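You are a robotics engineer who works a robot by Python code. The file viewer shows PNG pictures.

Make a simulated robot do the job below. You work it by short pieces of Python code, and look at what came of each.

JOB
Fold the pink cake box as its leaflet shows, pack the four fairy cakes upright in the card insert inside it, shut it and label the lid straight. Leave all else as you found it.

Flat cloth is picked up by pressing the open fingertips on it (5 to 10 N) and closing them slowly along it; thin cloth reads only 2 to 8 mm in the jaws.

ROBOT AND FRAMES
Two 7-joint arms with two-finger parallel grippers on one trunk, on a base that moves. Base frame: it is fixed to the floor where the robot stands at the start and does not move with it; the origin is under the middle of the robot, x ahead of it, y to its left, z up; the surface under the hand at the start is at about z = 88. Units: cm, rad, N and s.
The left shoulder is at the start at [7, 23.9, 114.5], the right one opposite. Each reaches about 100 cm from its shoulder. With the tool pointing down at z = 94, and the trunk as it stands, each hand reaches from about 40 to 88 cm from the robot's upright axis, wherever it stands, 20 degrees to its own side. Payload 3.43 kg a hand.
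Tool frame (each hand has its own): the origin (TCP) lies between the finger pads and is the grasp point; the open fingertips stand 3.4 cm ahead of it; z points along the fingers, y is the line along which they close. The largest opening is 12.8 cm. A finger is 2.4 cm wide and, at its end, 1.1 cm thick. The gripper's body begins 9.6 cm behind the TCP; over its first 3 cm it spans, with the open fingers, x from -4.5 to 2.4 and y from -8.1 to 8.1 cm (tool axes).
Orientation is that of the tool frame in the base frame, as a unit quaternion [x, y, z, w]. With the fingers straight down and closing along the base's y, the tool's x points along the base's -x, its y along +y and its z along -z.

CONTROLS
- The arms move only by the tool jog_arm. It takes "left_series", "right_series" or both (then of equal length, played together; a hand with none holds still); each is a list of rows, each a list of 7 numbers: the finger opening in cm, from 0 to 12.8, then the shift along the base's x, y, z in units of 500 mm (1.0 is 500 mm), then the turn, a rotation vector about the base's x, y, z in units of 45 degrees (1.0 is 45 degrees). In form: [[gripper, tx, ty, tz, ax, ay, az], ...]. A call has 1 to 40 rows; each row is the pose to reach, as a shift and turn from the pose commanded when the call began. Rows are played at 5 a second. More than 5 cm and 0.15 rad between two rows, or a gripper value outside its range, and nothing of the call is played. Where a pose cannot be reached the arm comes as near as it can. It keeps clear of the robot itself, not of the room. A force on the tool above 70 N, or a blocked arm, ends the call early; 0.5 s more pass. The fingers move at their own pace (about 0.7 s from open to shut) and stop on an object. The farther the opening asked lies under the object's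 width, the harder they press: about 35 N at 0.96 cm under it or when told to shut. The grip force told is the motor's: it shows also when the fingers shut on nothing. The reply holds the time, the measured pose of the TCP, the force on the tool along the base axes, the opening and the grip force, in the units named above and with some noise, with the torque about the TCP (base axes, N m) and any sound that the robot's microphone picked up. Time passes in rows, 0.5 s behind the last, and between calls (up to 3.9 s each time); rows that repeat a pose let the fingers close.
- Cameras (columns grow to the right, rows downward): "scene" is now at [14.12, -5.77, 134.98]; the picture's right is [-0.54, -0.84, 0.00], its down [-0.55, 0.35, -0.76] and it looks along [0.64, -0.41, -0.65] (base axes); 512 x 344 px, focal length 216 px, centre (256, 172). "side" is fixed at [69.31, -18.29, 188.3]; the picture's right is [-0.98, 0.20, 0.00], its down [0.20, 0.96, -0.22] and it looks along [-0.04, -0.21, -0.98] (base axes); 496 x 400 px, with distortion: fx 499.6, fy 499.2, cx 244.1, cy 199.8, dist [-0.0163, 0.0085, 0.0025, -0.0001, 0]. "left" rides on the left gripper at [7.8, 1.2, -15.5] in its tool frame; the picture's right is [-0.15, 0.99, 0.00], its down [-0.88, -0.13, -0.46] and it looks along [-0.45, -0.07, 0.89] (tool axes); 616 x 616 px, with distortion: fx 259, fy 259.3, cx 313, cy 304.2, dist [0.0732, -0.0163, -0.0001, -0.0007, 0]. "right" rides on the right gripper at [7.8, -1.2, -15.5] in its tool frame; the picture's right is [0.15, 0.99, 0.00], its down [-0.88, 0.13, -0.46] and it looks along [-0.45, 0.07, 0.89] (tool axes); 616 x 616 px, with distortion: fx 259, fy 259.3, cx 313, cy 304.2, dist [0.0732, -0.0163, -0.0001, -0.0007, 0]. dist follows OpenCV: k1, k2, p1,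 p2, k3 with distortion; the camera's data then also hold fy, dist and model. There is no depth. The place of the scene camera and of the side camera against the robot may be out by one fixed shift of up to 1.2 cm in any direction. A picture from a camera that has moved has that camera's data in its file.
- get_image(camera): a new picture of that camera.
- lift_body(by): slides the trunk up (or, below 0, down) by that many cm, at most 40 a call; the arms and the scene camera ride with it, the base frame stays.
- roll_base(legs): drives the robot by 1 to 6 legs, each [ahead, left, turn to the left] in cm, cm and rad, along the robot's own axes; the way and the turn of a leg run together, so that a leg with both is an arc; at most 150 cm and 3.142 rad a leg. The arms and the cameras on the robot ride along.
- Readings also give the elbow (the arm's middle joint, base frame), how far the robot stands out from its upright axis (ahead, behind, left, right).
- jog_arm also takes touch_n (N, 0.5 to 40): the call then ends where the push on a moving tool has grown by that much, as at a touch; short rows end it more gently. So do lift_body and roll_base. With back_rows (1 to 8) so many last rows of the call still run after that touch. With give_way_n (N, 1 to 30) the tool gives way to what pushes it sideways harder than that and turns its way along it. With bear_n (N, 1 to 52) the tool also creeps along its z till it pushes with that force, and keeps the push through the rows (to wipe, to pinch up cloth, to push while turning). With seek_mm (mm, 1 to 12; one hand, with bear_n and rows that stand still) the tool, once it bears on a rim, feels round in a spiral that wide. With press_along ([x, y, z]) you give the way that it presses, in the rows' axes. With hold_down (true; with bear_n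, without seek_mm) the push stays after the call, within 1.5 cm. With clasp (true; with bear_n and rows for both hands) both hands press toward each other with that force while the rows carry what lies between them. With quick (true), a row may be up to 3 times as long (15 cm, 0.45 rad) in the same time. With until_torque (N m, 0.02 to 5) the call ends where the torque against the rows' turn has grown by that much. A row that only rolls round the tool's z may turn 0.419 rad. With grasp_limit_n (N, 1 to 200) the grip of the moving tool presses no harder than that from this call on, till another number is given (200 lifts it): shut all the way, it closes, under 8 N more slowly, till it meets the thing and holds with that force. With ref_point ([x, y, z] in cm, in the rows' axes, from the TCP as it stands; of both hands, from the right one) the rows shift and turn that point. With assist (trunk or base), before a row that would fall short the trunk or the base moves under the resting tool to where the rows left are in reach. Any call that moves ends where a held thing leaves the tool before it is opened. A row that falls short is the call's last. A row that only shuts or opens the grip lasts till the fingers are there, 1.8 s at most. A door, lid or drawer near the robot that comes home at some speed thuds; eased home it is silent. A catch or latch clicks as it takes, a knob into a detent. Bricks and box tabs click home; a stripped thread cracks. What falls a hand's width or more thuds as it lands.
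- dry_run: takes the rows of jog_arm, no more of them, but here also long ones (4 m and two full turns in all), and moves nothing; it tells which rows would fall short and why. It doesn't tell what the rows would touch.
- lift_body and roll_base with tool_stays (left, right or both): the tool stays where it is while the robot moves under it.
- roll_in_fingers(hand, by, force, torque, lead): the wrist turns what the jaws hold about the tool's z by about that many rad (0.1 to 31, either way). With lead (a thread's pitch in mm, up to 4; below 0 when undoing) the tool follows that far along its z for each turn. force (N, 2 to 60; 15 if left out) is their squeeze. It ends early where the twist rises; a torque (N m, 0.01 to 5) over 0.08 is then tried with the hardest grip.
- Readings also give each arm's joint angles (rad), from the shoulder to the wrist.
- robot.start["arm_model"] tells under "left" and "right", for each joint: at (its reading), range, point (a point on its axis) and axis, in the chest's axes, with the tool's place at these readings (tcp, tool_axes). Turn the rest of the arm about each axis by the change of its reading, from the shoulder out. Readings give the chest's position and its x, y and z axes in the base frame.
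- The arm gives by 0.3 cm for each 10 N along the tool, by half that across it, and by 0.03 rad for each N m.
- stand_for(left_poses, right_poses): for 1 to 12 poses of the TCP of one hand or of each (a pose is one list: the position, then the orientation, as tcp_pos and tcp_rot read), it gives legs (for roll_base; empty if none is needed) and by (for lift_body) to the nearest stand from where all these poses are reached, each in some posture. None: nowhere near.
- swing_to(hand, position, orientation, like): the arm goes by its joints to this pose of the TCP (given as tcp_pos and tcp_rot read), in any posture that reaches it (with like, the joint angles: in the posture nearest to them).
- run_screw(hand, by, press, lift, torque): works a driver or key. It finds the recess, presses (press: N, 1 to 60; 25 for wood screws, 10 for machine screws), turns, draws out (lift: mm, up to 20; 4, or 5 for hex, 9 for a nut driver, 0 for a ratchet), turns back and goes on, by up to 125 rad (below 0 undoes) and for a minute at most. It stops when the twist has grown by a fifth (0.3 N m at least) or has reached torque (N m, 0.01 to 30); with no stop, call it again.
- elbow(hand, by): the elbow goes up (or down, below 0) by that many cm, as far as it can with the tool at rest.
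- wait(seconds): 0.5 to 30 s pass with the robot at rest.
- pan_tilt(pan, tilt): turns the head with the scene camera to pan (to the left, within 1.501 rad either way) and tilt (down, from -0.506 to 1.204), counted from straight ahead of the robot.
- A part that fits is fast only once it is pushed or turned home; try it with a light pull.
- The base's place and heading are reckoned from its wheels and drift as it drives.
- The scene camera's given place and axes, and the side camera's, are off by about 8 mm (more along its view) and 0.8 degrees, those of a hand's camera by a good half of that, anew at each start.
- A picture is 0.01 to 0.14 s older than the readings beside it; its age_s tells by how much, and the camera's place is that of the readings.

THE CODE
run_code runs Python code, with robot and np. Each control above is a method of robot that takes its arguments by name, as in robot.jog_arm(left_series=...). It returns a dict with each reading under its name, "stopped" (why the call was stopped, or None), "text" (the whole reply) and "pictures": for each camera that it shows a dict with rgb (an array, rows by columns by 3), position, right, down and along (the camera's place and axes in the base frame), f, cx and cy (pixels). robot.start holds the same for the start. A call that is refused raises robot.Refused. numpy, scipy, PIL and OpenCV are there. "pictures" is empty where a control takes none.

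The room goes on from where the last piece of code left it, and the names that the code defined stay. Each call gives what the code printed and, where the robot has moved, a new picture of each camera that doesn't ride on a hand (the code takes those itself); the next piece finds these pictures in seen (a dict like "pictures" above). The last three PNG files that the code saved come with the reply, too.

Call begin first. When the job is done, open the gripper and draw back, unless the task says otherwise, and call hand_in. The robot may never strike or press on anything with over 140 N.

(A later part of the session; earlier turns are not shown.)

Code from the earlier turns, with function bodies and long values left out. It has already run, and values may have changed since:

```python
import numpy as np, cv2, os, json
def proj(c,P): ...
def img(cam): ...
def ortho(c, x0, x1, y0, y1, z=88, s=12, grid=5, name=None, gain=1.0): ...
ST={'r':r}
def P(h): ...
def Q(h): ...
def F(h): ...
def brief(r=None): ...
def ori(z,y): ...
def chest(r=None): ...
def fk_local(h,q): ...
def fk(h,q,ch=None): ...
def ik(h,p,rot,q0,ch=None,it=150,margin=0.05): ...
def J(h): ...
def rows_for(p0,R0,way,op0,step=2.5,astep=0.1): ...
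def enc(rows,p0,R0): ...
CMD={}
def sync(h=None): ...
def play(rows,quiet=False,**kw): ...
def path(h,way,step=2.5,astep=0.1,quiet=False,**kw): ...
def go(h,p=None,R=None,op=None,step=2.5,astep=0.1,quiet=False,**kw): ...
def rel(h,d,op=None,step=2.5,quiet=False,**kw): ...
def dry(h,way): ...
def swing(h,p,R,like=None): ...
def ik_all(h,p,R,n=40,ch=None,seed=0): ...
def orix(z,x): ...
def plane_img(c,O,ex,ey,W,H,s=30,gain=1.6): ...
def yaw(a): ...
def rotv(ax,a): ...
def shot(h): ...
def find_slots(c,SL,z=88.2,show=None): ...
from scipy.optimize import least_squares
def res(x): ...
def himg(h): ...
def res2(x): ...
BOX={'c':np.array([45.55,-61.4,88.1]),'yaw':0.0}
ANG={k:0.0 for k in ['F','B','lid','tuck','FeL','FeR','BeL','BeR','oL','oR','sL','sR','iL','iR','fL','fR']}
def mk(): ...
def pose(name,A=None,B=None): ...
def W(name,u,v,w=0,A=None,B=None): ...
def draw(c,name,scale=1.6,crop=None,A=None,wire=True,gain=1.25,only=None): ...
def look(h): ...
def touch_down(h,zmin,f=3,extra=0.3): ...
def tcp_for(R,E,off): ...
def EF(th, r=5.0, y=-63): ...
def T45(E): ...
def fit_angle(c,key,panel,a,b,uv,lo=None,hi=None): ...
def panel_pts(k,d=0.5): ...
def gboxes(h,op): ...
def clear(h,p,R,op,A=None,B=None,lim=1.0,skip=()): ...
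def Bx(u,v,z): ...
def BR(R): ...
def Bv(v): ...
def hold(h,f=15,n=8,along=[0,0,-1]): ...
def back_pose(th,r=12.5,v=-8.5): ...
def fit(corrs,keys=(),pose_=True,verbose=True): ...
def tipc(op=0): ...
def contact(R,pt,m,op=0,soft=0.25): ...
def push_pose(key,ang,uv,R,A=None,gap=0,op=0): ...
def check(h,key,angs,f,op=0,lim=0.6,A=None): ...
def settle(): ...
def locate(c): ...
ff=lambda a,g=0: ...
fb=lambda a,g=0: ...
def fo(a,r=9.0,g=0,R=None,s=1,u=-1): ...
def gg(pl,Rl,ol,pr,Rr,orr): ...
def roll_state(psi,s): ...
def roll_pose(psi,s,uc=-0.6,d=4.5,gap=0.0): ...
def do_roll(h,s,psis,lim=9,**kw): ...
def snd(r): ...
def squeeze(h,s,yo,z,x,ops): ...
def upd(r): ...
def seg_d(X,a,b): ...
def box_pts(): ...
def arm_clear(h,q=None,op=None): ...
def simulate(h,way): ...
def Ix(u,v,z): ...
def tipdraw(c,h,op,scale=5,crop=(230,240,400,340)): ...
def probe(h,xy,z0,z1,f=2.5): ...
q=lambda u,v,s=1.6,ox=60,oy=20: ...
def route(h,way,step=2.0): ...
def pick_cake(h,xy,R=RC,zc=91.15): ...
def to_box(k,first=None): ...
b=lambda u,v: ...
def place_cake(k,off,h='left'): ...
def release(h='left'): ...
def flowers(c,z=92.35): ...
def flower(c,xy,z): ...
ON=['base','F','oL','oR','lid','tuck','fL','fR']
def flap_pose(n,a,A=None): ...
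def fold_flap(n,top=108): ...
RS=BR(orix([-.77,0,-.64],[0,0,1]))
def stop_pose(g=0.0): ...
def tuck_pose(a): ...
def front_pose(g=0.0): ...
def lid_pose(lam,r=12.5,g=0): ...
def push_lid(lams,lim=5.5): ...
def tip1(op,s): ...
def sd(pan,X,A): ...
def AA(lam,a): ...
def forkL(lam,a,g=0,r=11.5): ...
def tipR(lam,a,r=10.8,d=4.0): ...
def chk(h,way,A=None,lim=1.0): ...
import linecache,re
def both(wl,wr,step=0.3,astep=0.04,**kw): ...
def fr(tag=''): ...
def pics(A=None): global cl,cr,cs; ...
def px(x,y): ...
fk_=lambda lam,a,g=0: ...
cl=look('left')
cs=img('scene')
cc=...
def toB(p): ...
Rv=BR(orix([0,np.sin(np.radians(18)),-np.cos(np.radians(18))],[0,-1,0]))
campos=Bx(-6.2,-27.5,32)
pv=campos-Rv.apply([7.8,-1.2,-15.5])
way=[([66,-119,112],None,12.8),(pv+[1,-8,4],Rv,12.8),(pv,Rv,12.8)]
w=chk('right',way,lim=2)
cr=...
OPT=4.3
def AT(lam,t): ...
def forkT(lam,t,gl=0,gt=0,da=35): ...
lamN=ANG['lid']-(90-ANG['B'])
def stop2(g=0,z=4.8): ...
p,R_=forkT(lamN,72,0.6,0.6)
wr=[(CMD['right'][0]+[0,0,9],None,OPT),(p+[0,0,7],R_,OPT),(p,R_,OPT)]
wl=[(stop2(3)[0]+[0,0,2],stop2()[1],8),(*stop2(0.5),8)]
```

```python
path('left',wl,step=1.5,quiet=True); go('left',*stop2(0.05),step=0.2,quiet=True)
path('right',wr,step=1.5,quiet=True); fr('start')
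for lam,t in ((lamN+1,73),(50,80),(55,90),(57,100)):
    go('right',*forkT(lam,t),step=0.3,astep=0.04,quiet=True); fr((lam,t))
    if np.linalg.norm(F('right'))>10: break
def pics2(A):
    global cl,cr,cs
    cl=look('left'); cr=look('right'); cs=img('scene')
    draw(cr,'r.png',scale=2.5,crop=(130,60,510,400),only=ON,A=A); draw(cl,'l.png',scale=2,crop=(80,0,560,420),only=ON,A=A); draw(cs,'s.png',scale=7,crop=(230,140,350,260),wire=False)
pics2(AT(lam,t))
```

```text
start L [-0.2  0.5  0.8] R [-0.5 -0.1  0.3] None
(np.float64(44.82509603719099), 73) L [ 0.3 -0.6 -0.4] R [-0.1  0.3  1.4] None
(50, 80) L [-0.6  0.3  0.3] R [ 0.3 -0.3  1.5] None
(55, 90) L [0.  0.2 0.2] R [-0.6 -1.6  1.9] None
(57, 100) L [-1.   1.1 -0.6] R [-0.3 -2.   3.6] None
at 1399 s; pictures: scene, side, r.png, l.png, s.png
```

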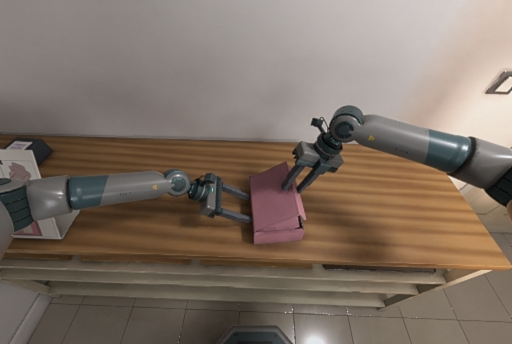

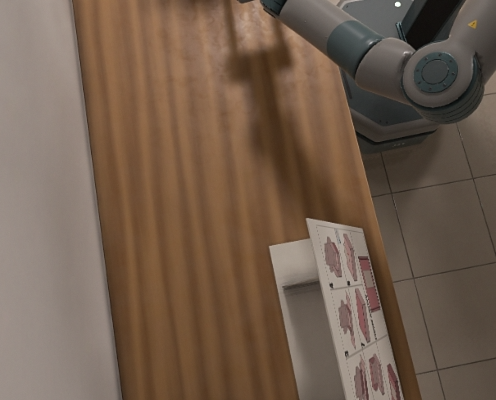

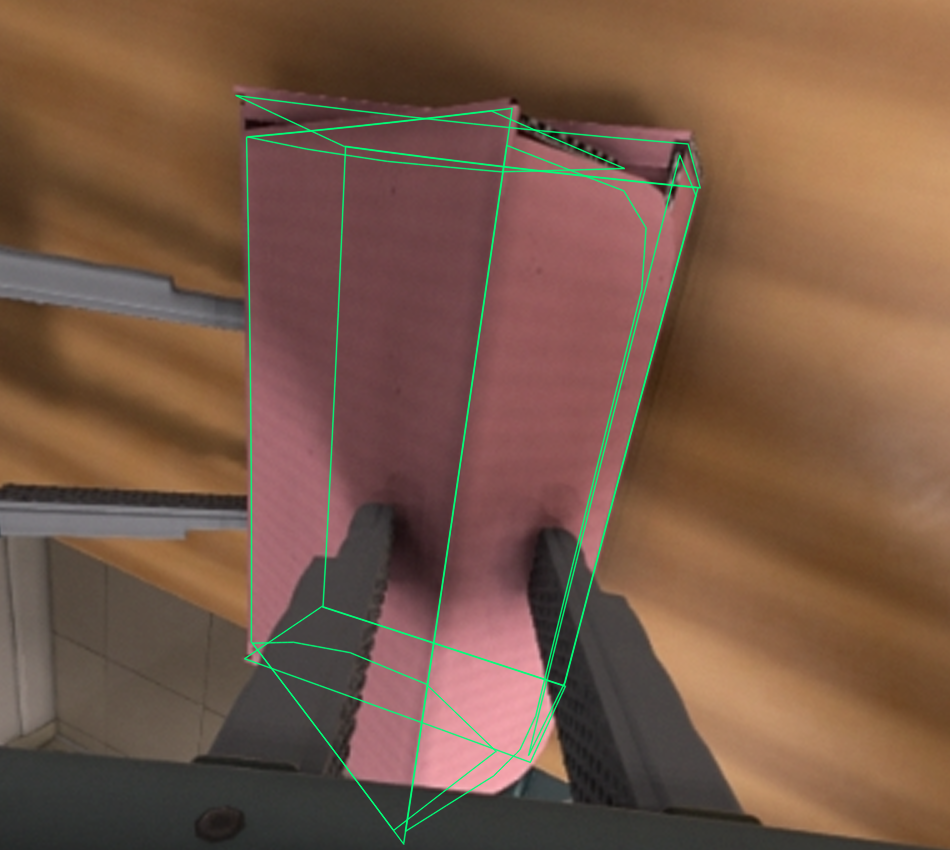

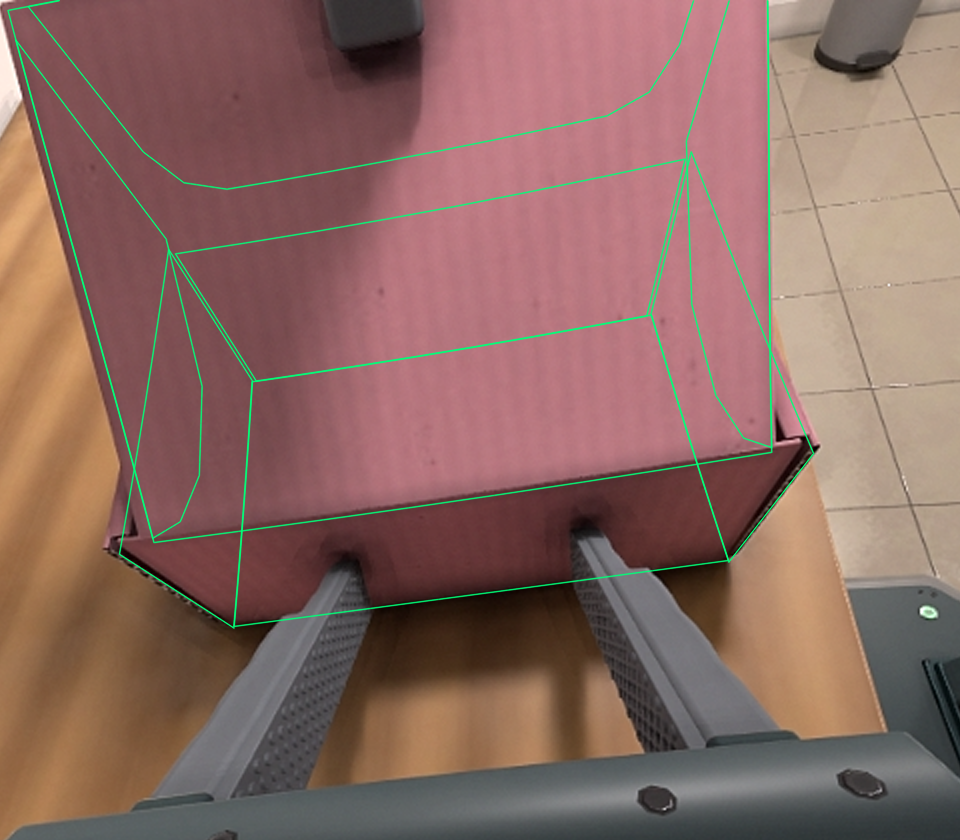

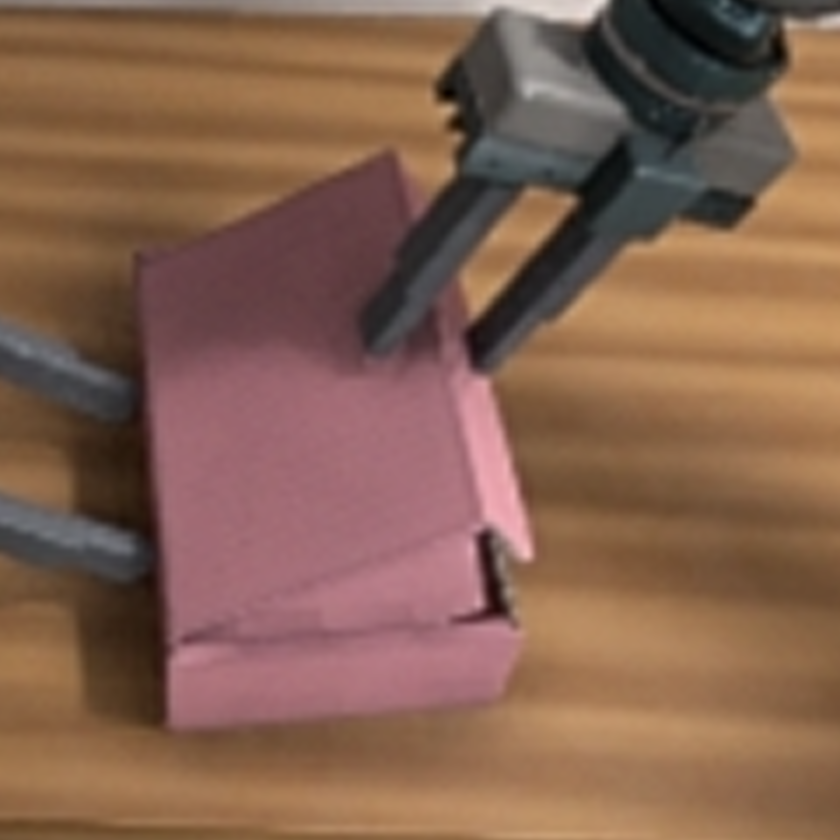

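```python
for lam,t in ((58.5,106),(60,112)):
    go('right',*forkT(lam,t),step=0.25,astep=0.04,quiet=True); fr((lam,t))
    if np.linalg.norm(F('right'))>10: break
pics2(AT(lam,t))
draw(cr,'l.png',scale=6,crop=(300,80,450,260),wire=False,gain=1.6)
```

```text
(58.5, 106) L [ 0.   1.8 -0.4] R [-0.4 -2.7  2.9] None
(60, 112) L [ 0.   1.8 -0.6] R [-0.3 -3.1  2.1] None
at 1402 s; pictures: scene, side, r.png, s.png, l.png
```

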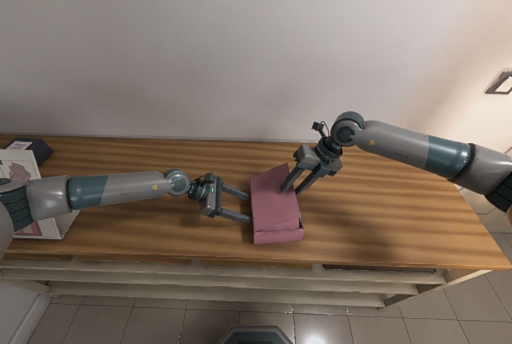

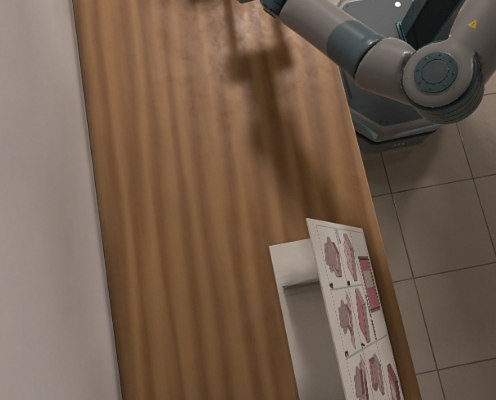

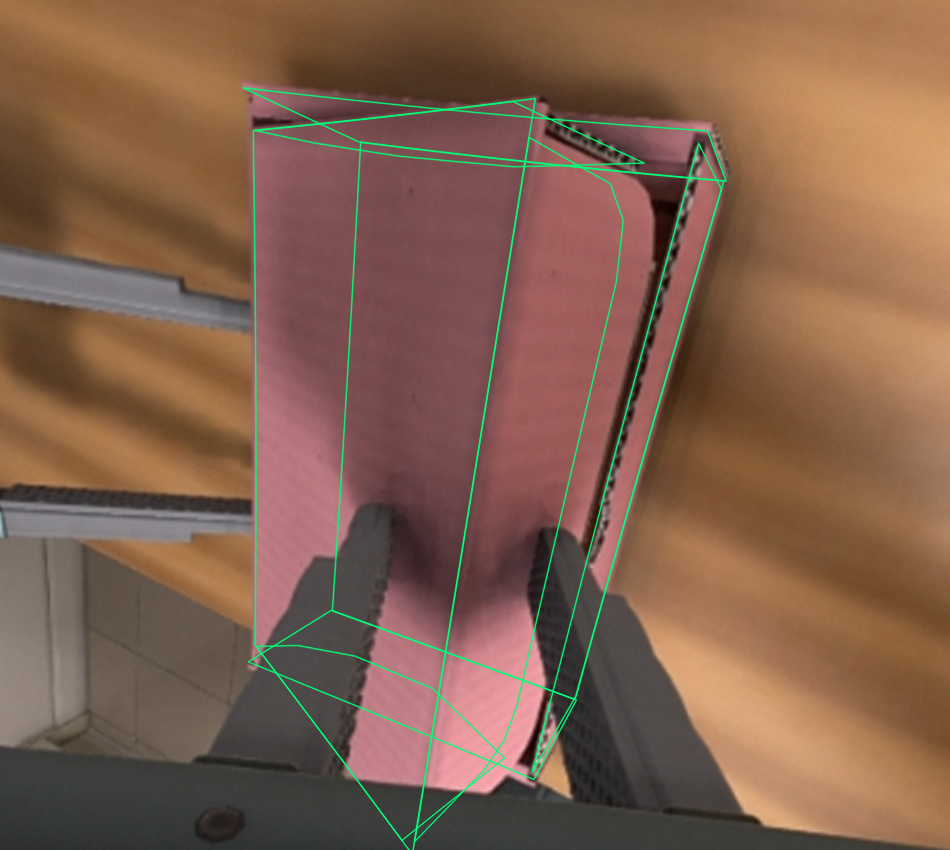

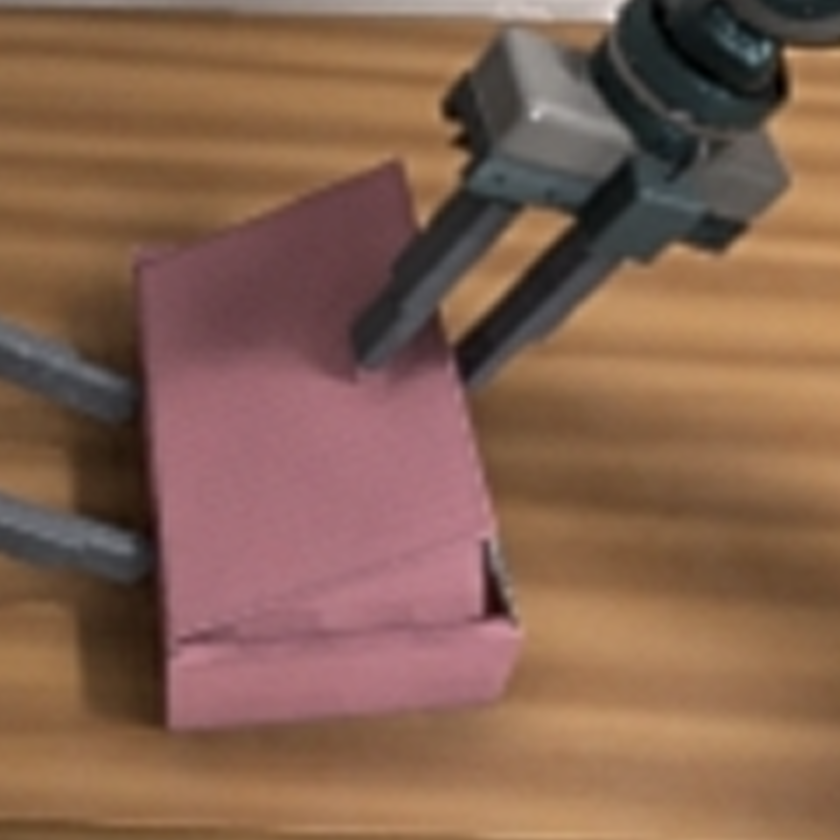

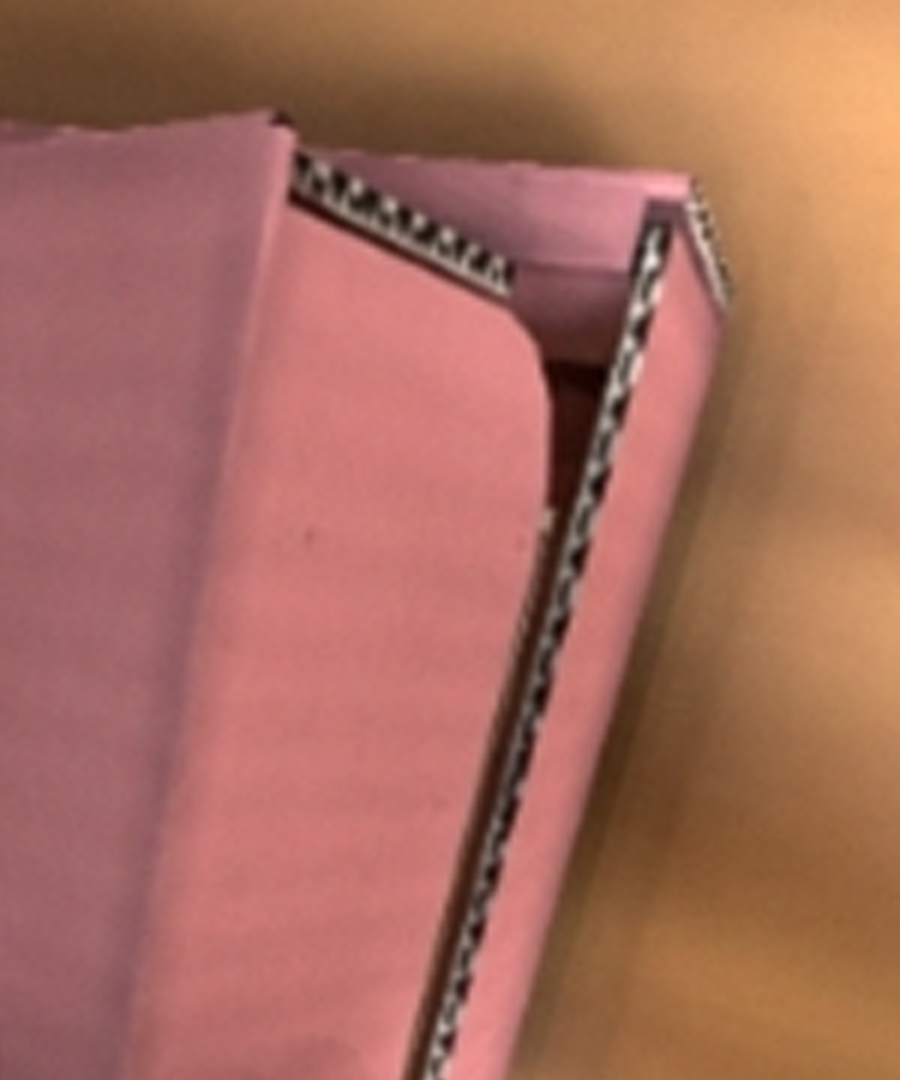

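```python
for lam,t in ((61,115),(62.5,115),(64,115)):
    go('right',*forkT(lam,t),step=0.2,astep=0.04,quiet=True); fr((lam,t))
    if np.linalg.norm(F('right'))>8: break
pics2(AT(lam,t))
draw(cr,'l.png',scale=6,crop=(300,80,450,260),wire=False,gain=1.6)
```

```text
(61, 115) L [-0.2  3.1  0.1] R [ 1.7 -3.8  2.2] None
(62.5, 115) L [-1.8  2.8 -0.3] R [ 0.2 -3.9  1.3] None
(64, 115) L [1.1 1.1 0.2] R [-1.1 -2.7  1.7] None
at 1405 s; pictures: scene, side, r.png, s.png, l.png
```

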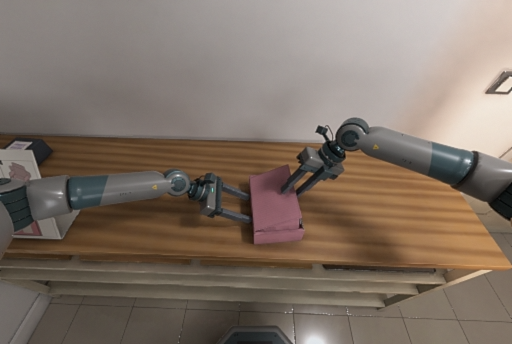

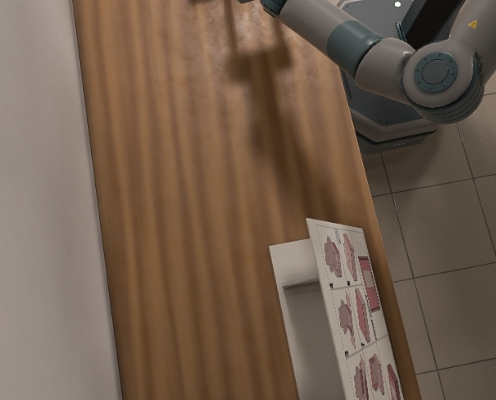

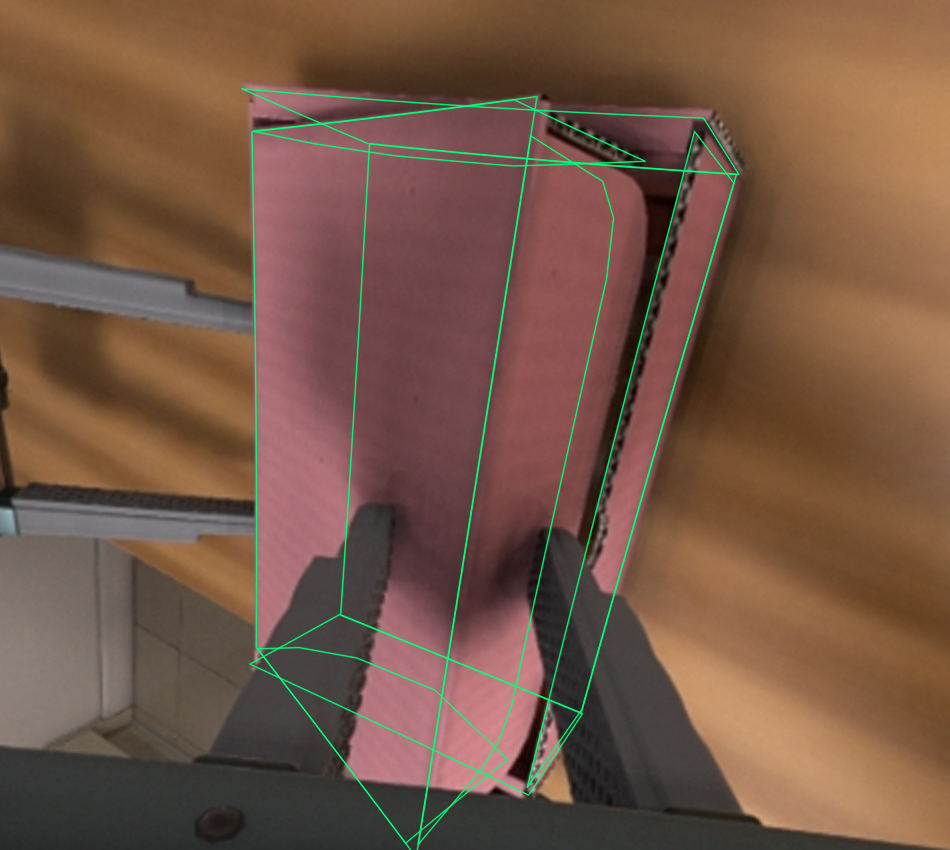

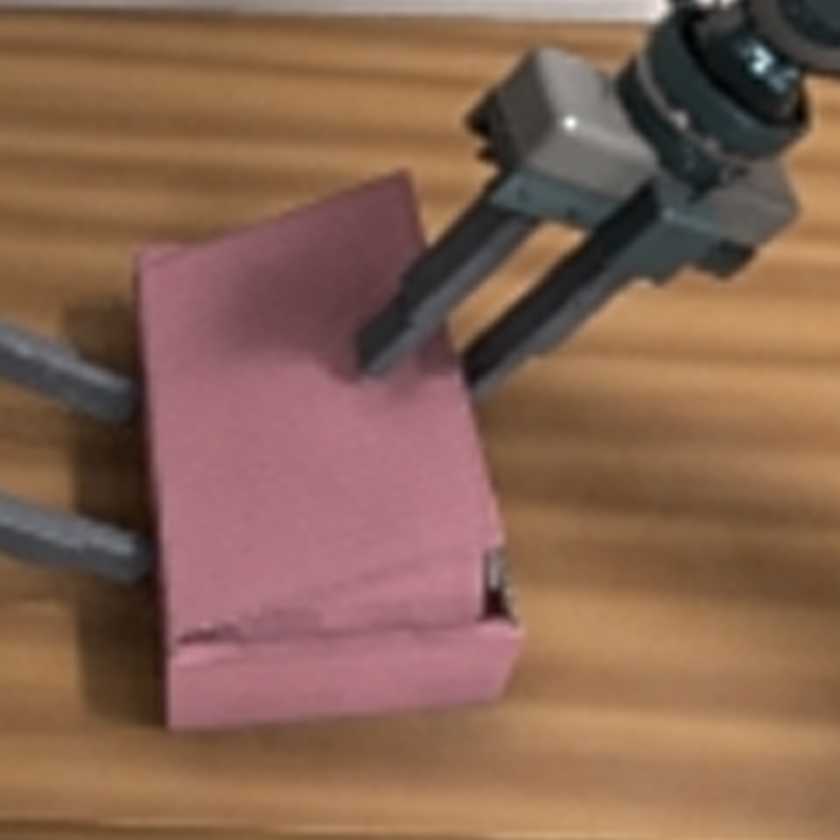

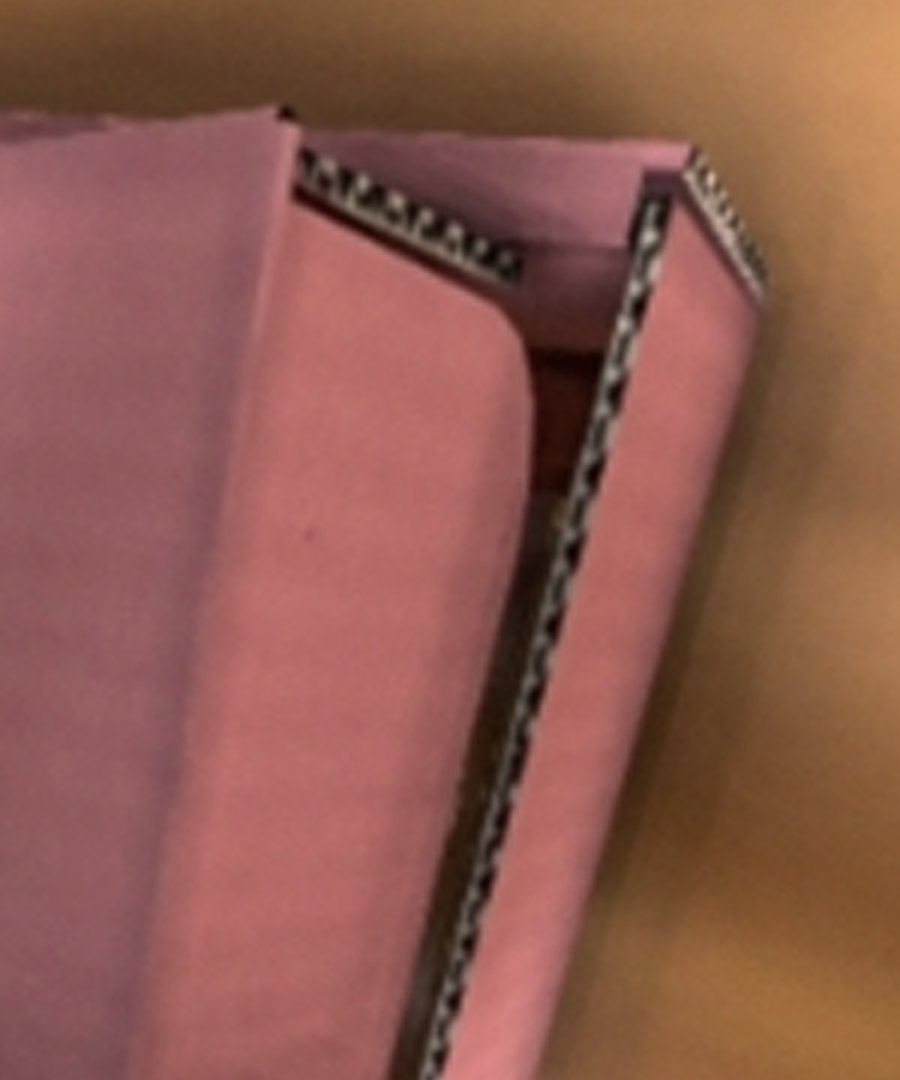

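```python
for lam,t in ((66,114),(68.5,113),(70,106),(71.5,97)):
    go('right',*forkT(lam,t),step=0.2,astep=0.04,quiet=True); fr((lam,t))
    if np.linalg.norm(F('right'))>8: break
pics2(AT(lam,103))
draw(cr,'l.png',scale=6,crop=(300,80,450,260),wire=False,gain=1.6)
```

```text
(66, 114) L [ 0.   1.9 -0.6] R [ 0.5 -2.8  0.7] None
(68.5, 113) L [-0.4  1.2 -0.8] R [ 0.2 -2.   2.3] None
(70, 106) L [-0.2  0.3  0.1] R [-0.1  1.6  1.8] None
(71.5, 97) L [0.  0.4 0.3] R [0.4 0.4 1.4] None
at 1410 s; pictures: scene, side, r.png, s.png, l.png
```

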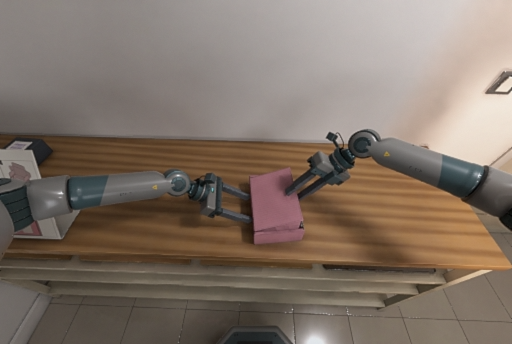

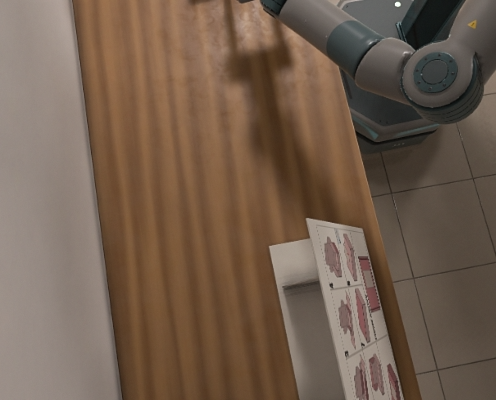

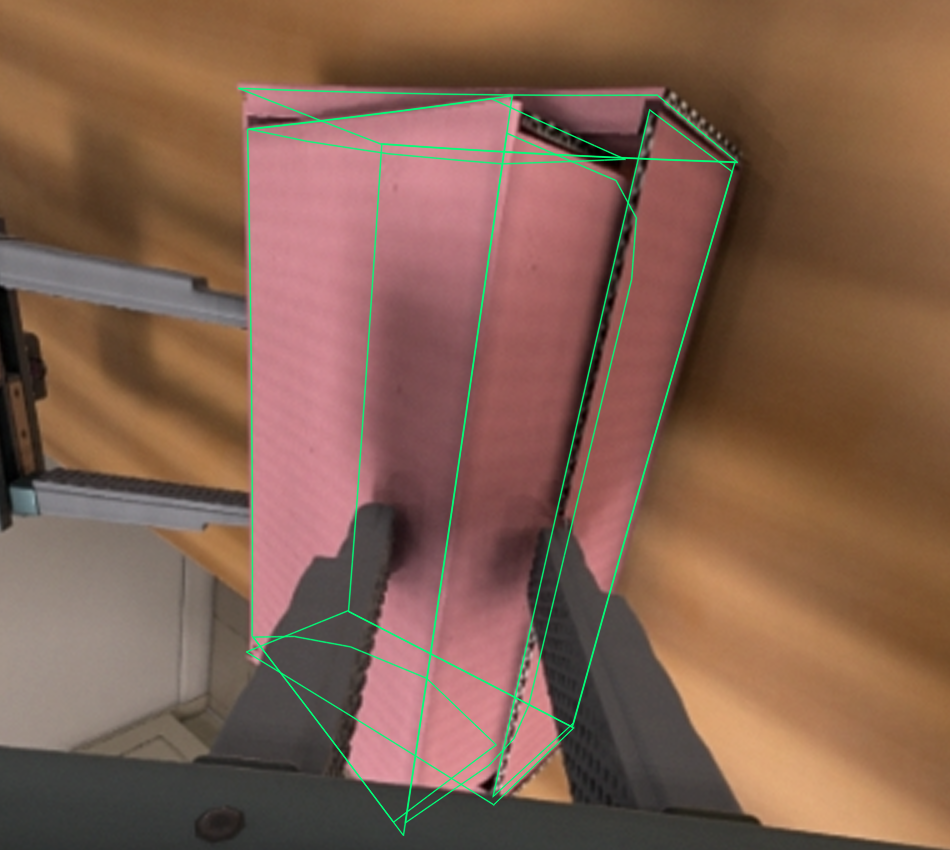

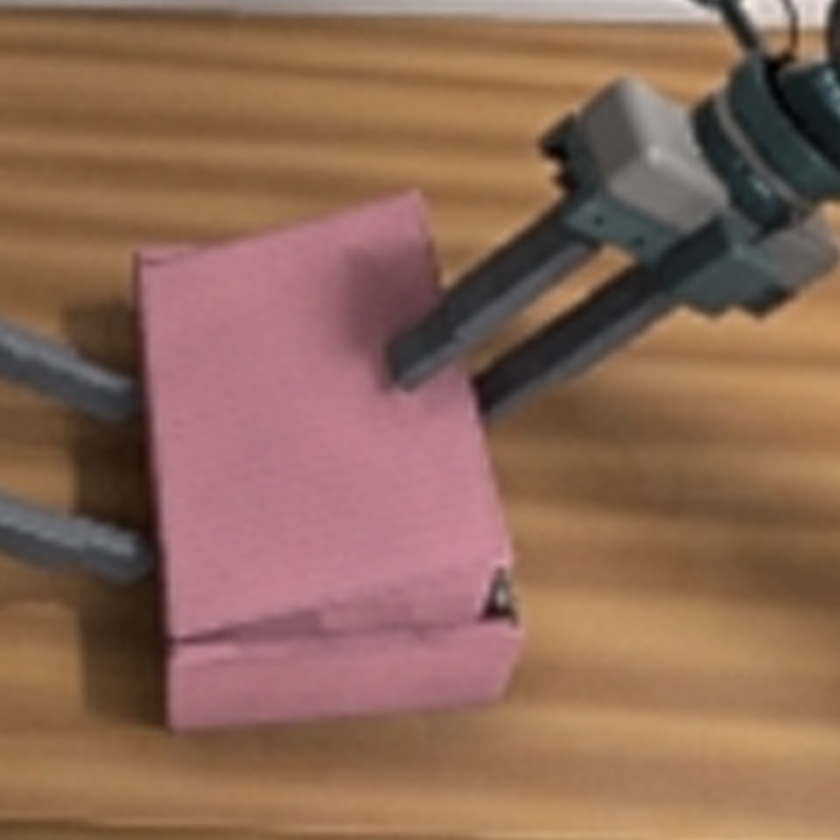

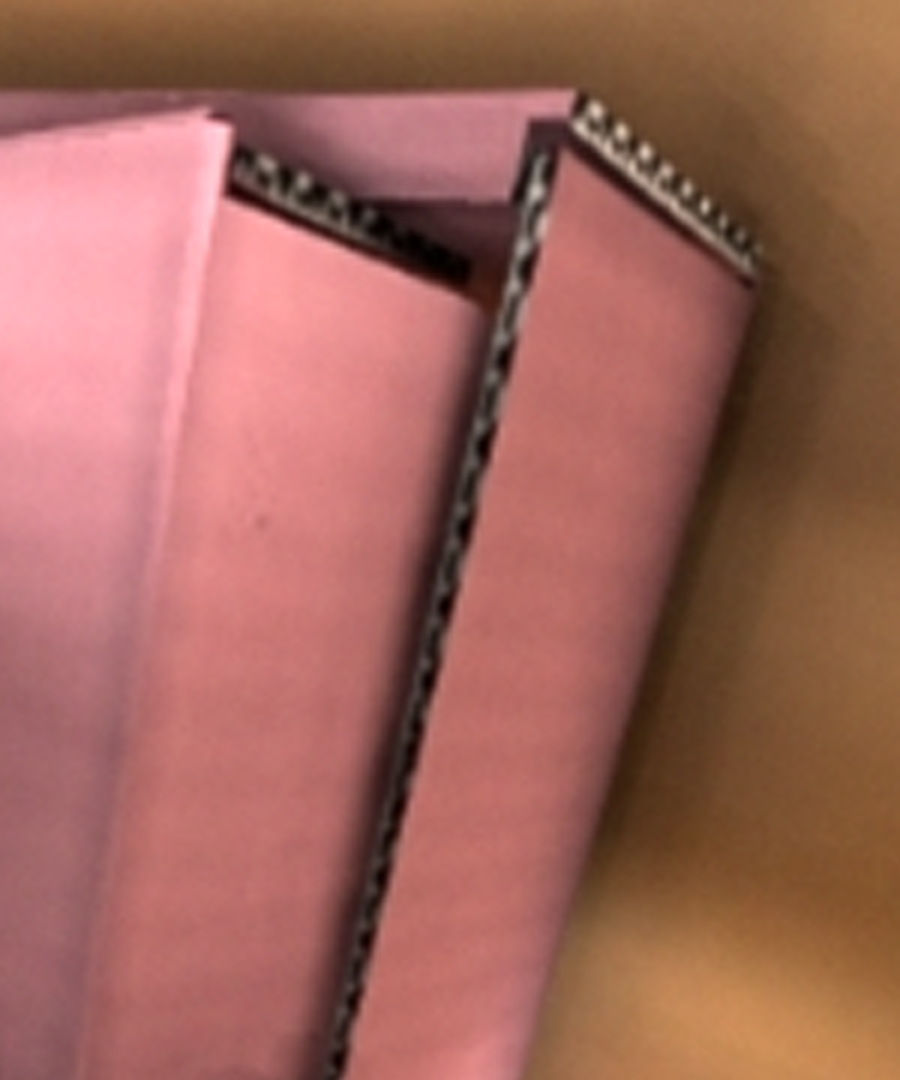

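```python
def pressP(lam,beta,s=2.7,g=0):
    A=AT(lam,95); b=np.radians(beta); R_=BR(orix([np.cos(b),0,-np.sin(b)],[0,-1,0]))
    def f(x):
        p=Bx(x[0],0,x[1]); X=R_.apply(tip1(OPT,-1))+p; d,c=sd('lid',X,A)
        Rk,t=pose('lid',A); inner=((X[[0,2]].mean(0)-t)@Rk)[0]
        return [d-g,30-inner-s]
    x=least_squares(f,toB(W('lid',30,0,0,A))[[0,2]]).x; return Bx(x[0],0,x[1]),R_
seq=[(71.5,53.5),(73,65),(75,76),(78,84),(82,86),(85,87),(87,88),(88.5,88),(90,88)]
for lam,be in seq:
    p,R_=pressP(lam,be); print(lam,be,np.round(p-P('right'),1),clear('right',p,R_,OPT,AT(lam,95),lim=0.9,skip=('lid',)))
if np.linalg.norm(pressP(71.5,53.5)[0]-P('right'))<0.6:
    for lam,be in seq[1:]:
        go('right',*pressP(lam,be),step=0.25,astep=0.04,quiet=True); fr((lam,be))
        if np.linalg.norm(F('right'))>8: break
    pics2(AT(lam,92))
```

```text
71.5 53.5 [0.  0.2 0.1] [('tip+', 'tuck', -0.08)]
73 65 [-0.   0.5  0.5] [('tip+', 'tuck', 0.58)]
75 76 [-0.1  0.8  0.7] []
78 84 [-0.1  1.1  0.4] []
82 86 [-0.1  1.  -0.3] []
85 87 [-0.1  1.  -0.9] []
87 88 [-0.1  1.  -1.3] []
88.5 88 [-0.1  1.  -1.6] []
90 88 [-0.1  1.  -2. ] []
(73, 65) L [ 0.4  0.4 -0.5] R [-0.5  0.2  2.3] None
(75, 76) L [ 0.4 -0.4 -0.4] R [-0.3  1.1  1.3] None
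(78, 84) L [ 0.  -0.1 -0.4] R [-0.5  0.1  1.5] None
(82, 86) L [ 0.4 -0.3  0. ] R [ 0.6 -0.4  1. ] None
(85, 87) L [ 0.1 -0.2  0.2] R [-0.1  1.1  2.1] None
(87, 88) L [-0.3  0.7  0.9] R [-0.1 -1.1  2.4] None
(88.5, 88) L [-0.2  0.4  1. ] R [0.4 1.7 3. ] None
(90, 88) L [-0.5  0.9  0.9] R [-0.9  1.7  3.1] None
at 1420 s; pictures: scene, side, r.png, l.png, s.png
```

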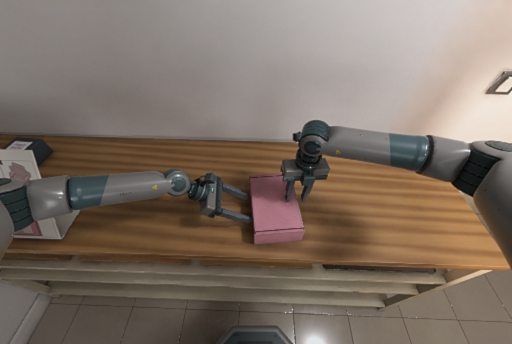

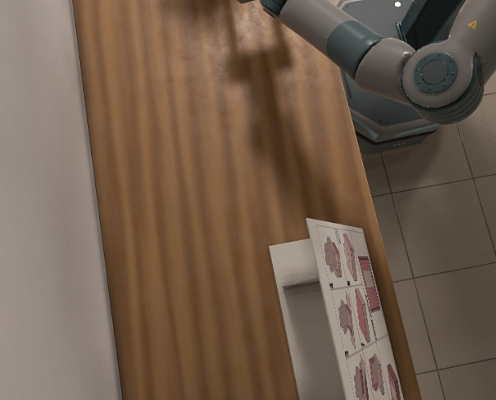

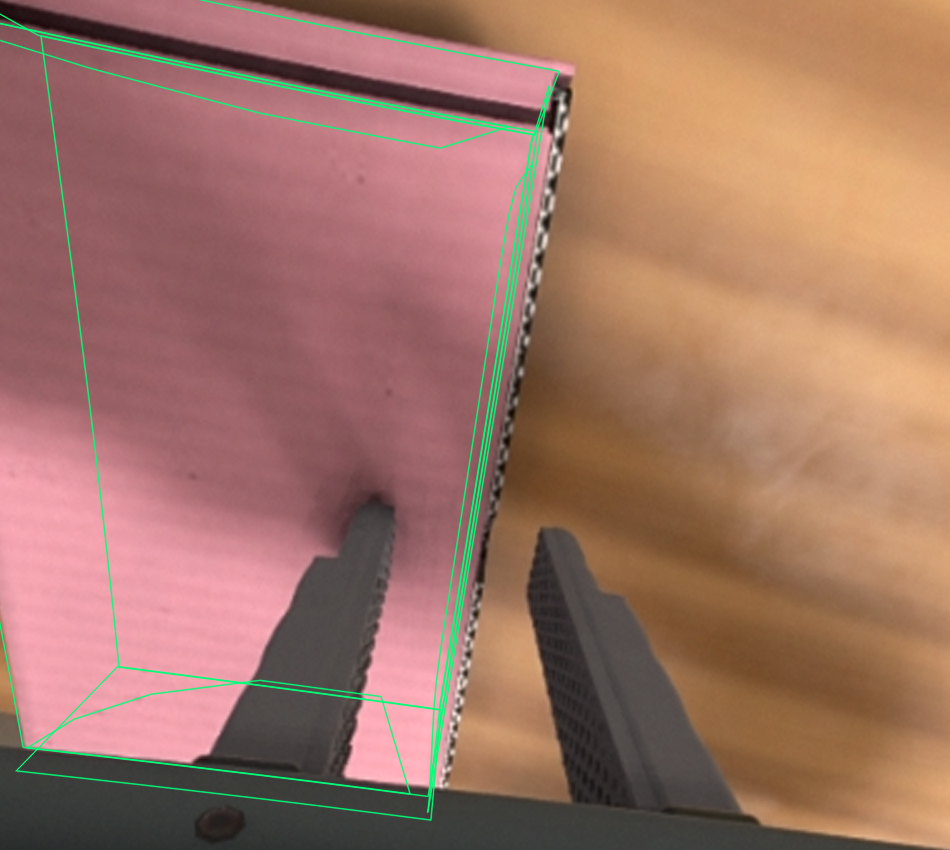

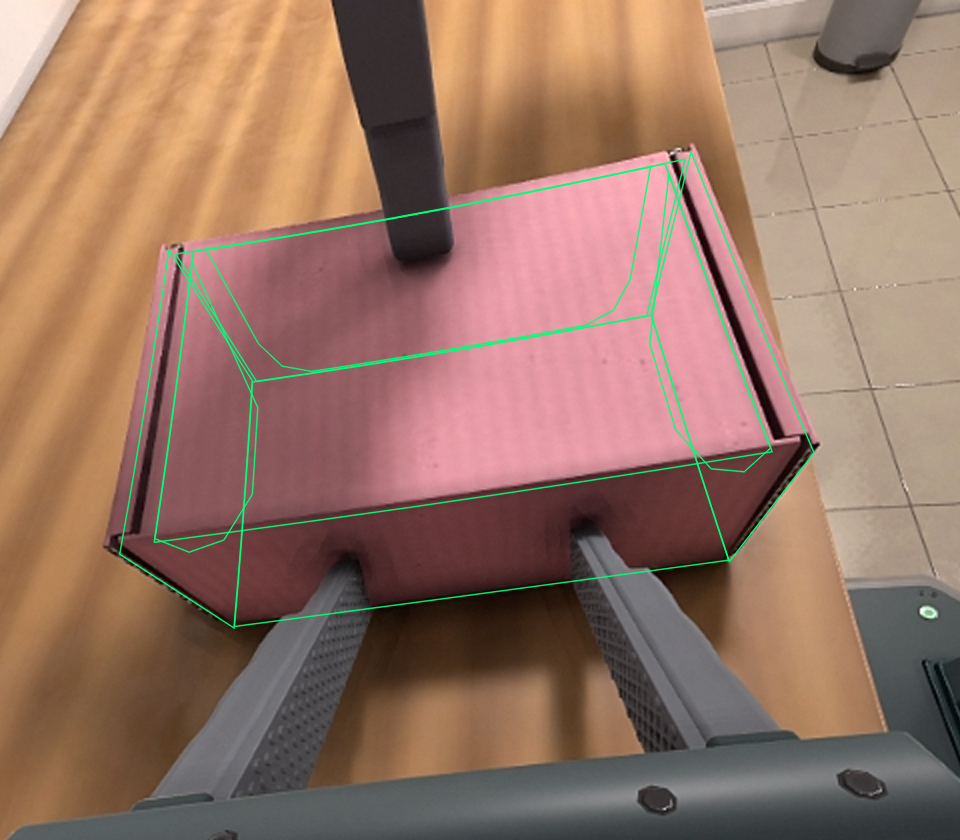

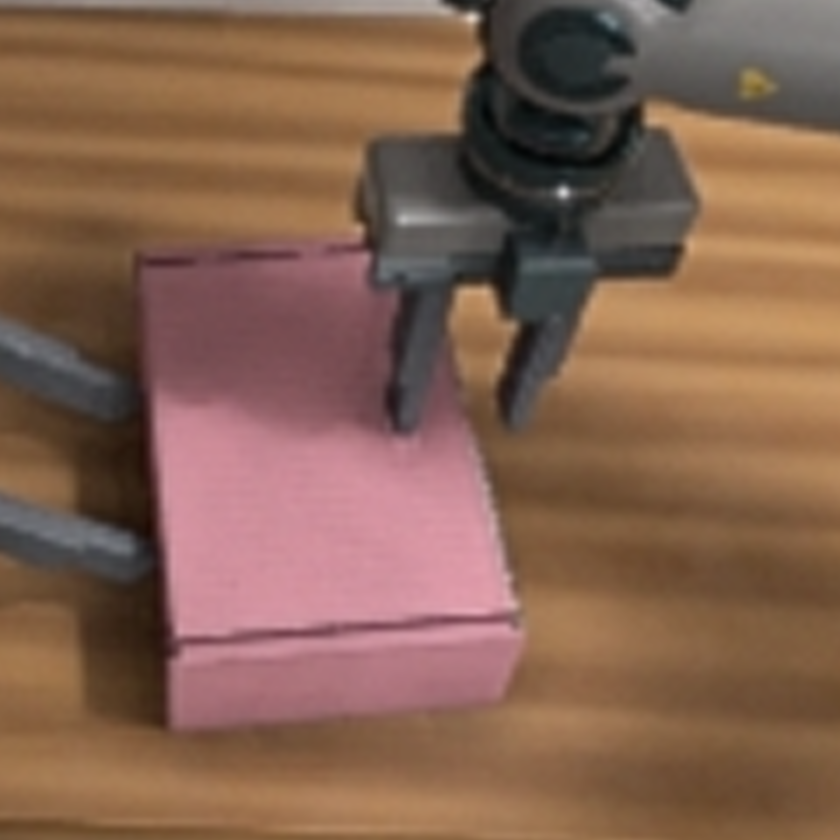

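```python
for i in range(5):
    p,R_=CMD['right']; path('right',[(p+[0,0,-0.1],R_,OPT)]*4,quiet=True); fr((i,round(P('right')[2]-3.4-88,2)))
    if F('right')[2]>6: break
rel('right',[0,0,1.0],step=0.2,quiet=True); fr('up1')
rel('right',[0,0,5],step=0.6,quiet=True); fr('up')
upd(robot.wait(seconds=3))
pics2(AT(90,92))
```

```text
(0, np.float64(7.53)) L [-0.4  0.2  0.3] R [ 0.6 -1.6  2.9] None
(1, np.float64(7.24)) L [-0.6 -0.3  0.5] R [0.9 0.2 0.8] None
(2, np.float64(7.28)) L [-0.2 -0.4 -0.6] R [-0.5  0.   1.2] None
(3, np.float64(7.08)) L [ 0.4  0.1 -0.4] R [ 0.1 -1.   4. ] None
(4, np.float64(7.07)) L [ 0.7 -0.2  0.7] R [-0.2 -3.4  4.3] None
up1 L [ 0.6 -0.2  0.3] R [-0.6 -0.2  0.5] None
up L [-0.5  0.1  0.9] R [-0.6 -0.1  0. ] None
at 1432 s; pictures: scene, side, r.png, l.png, s.png
```

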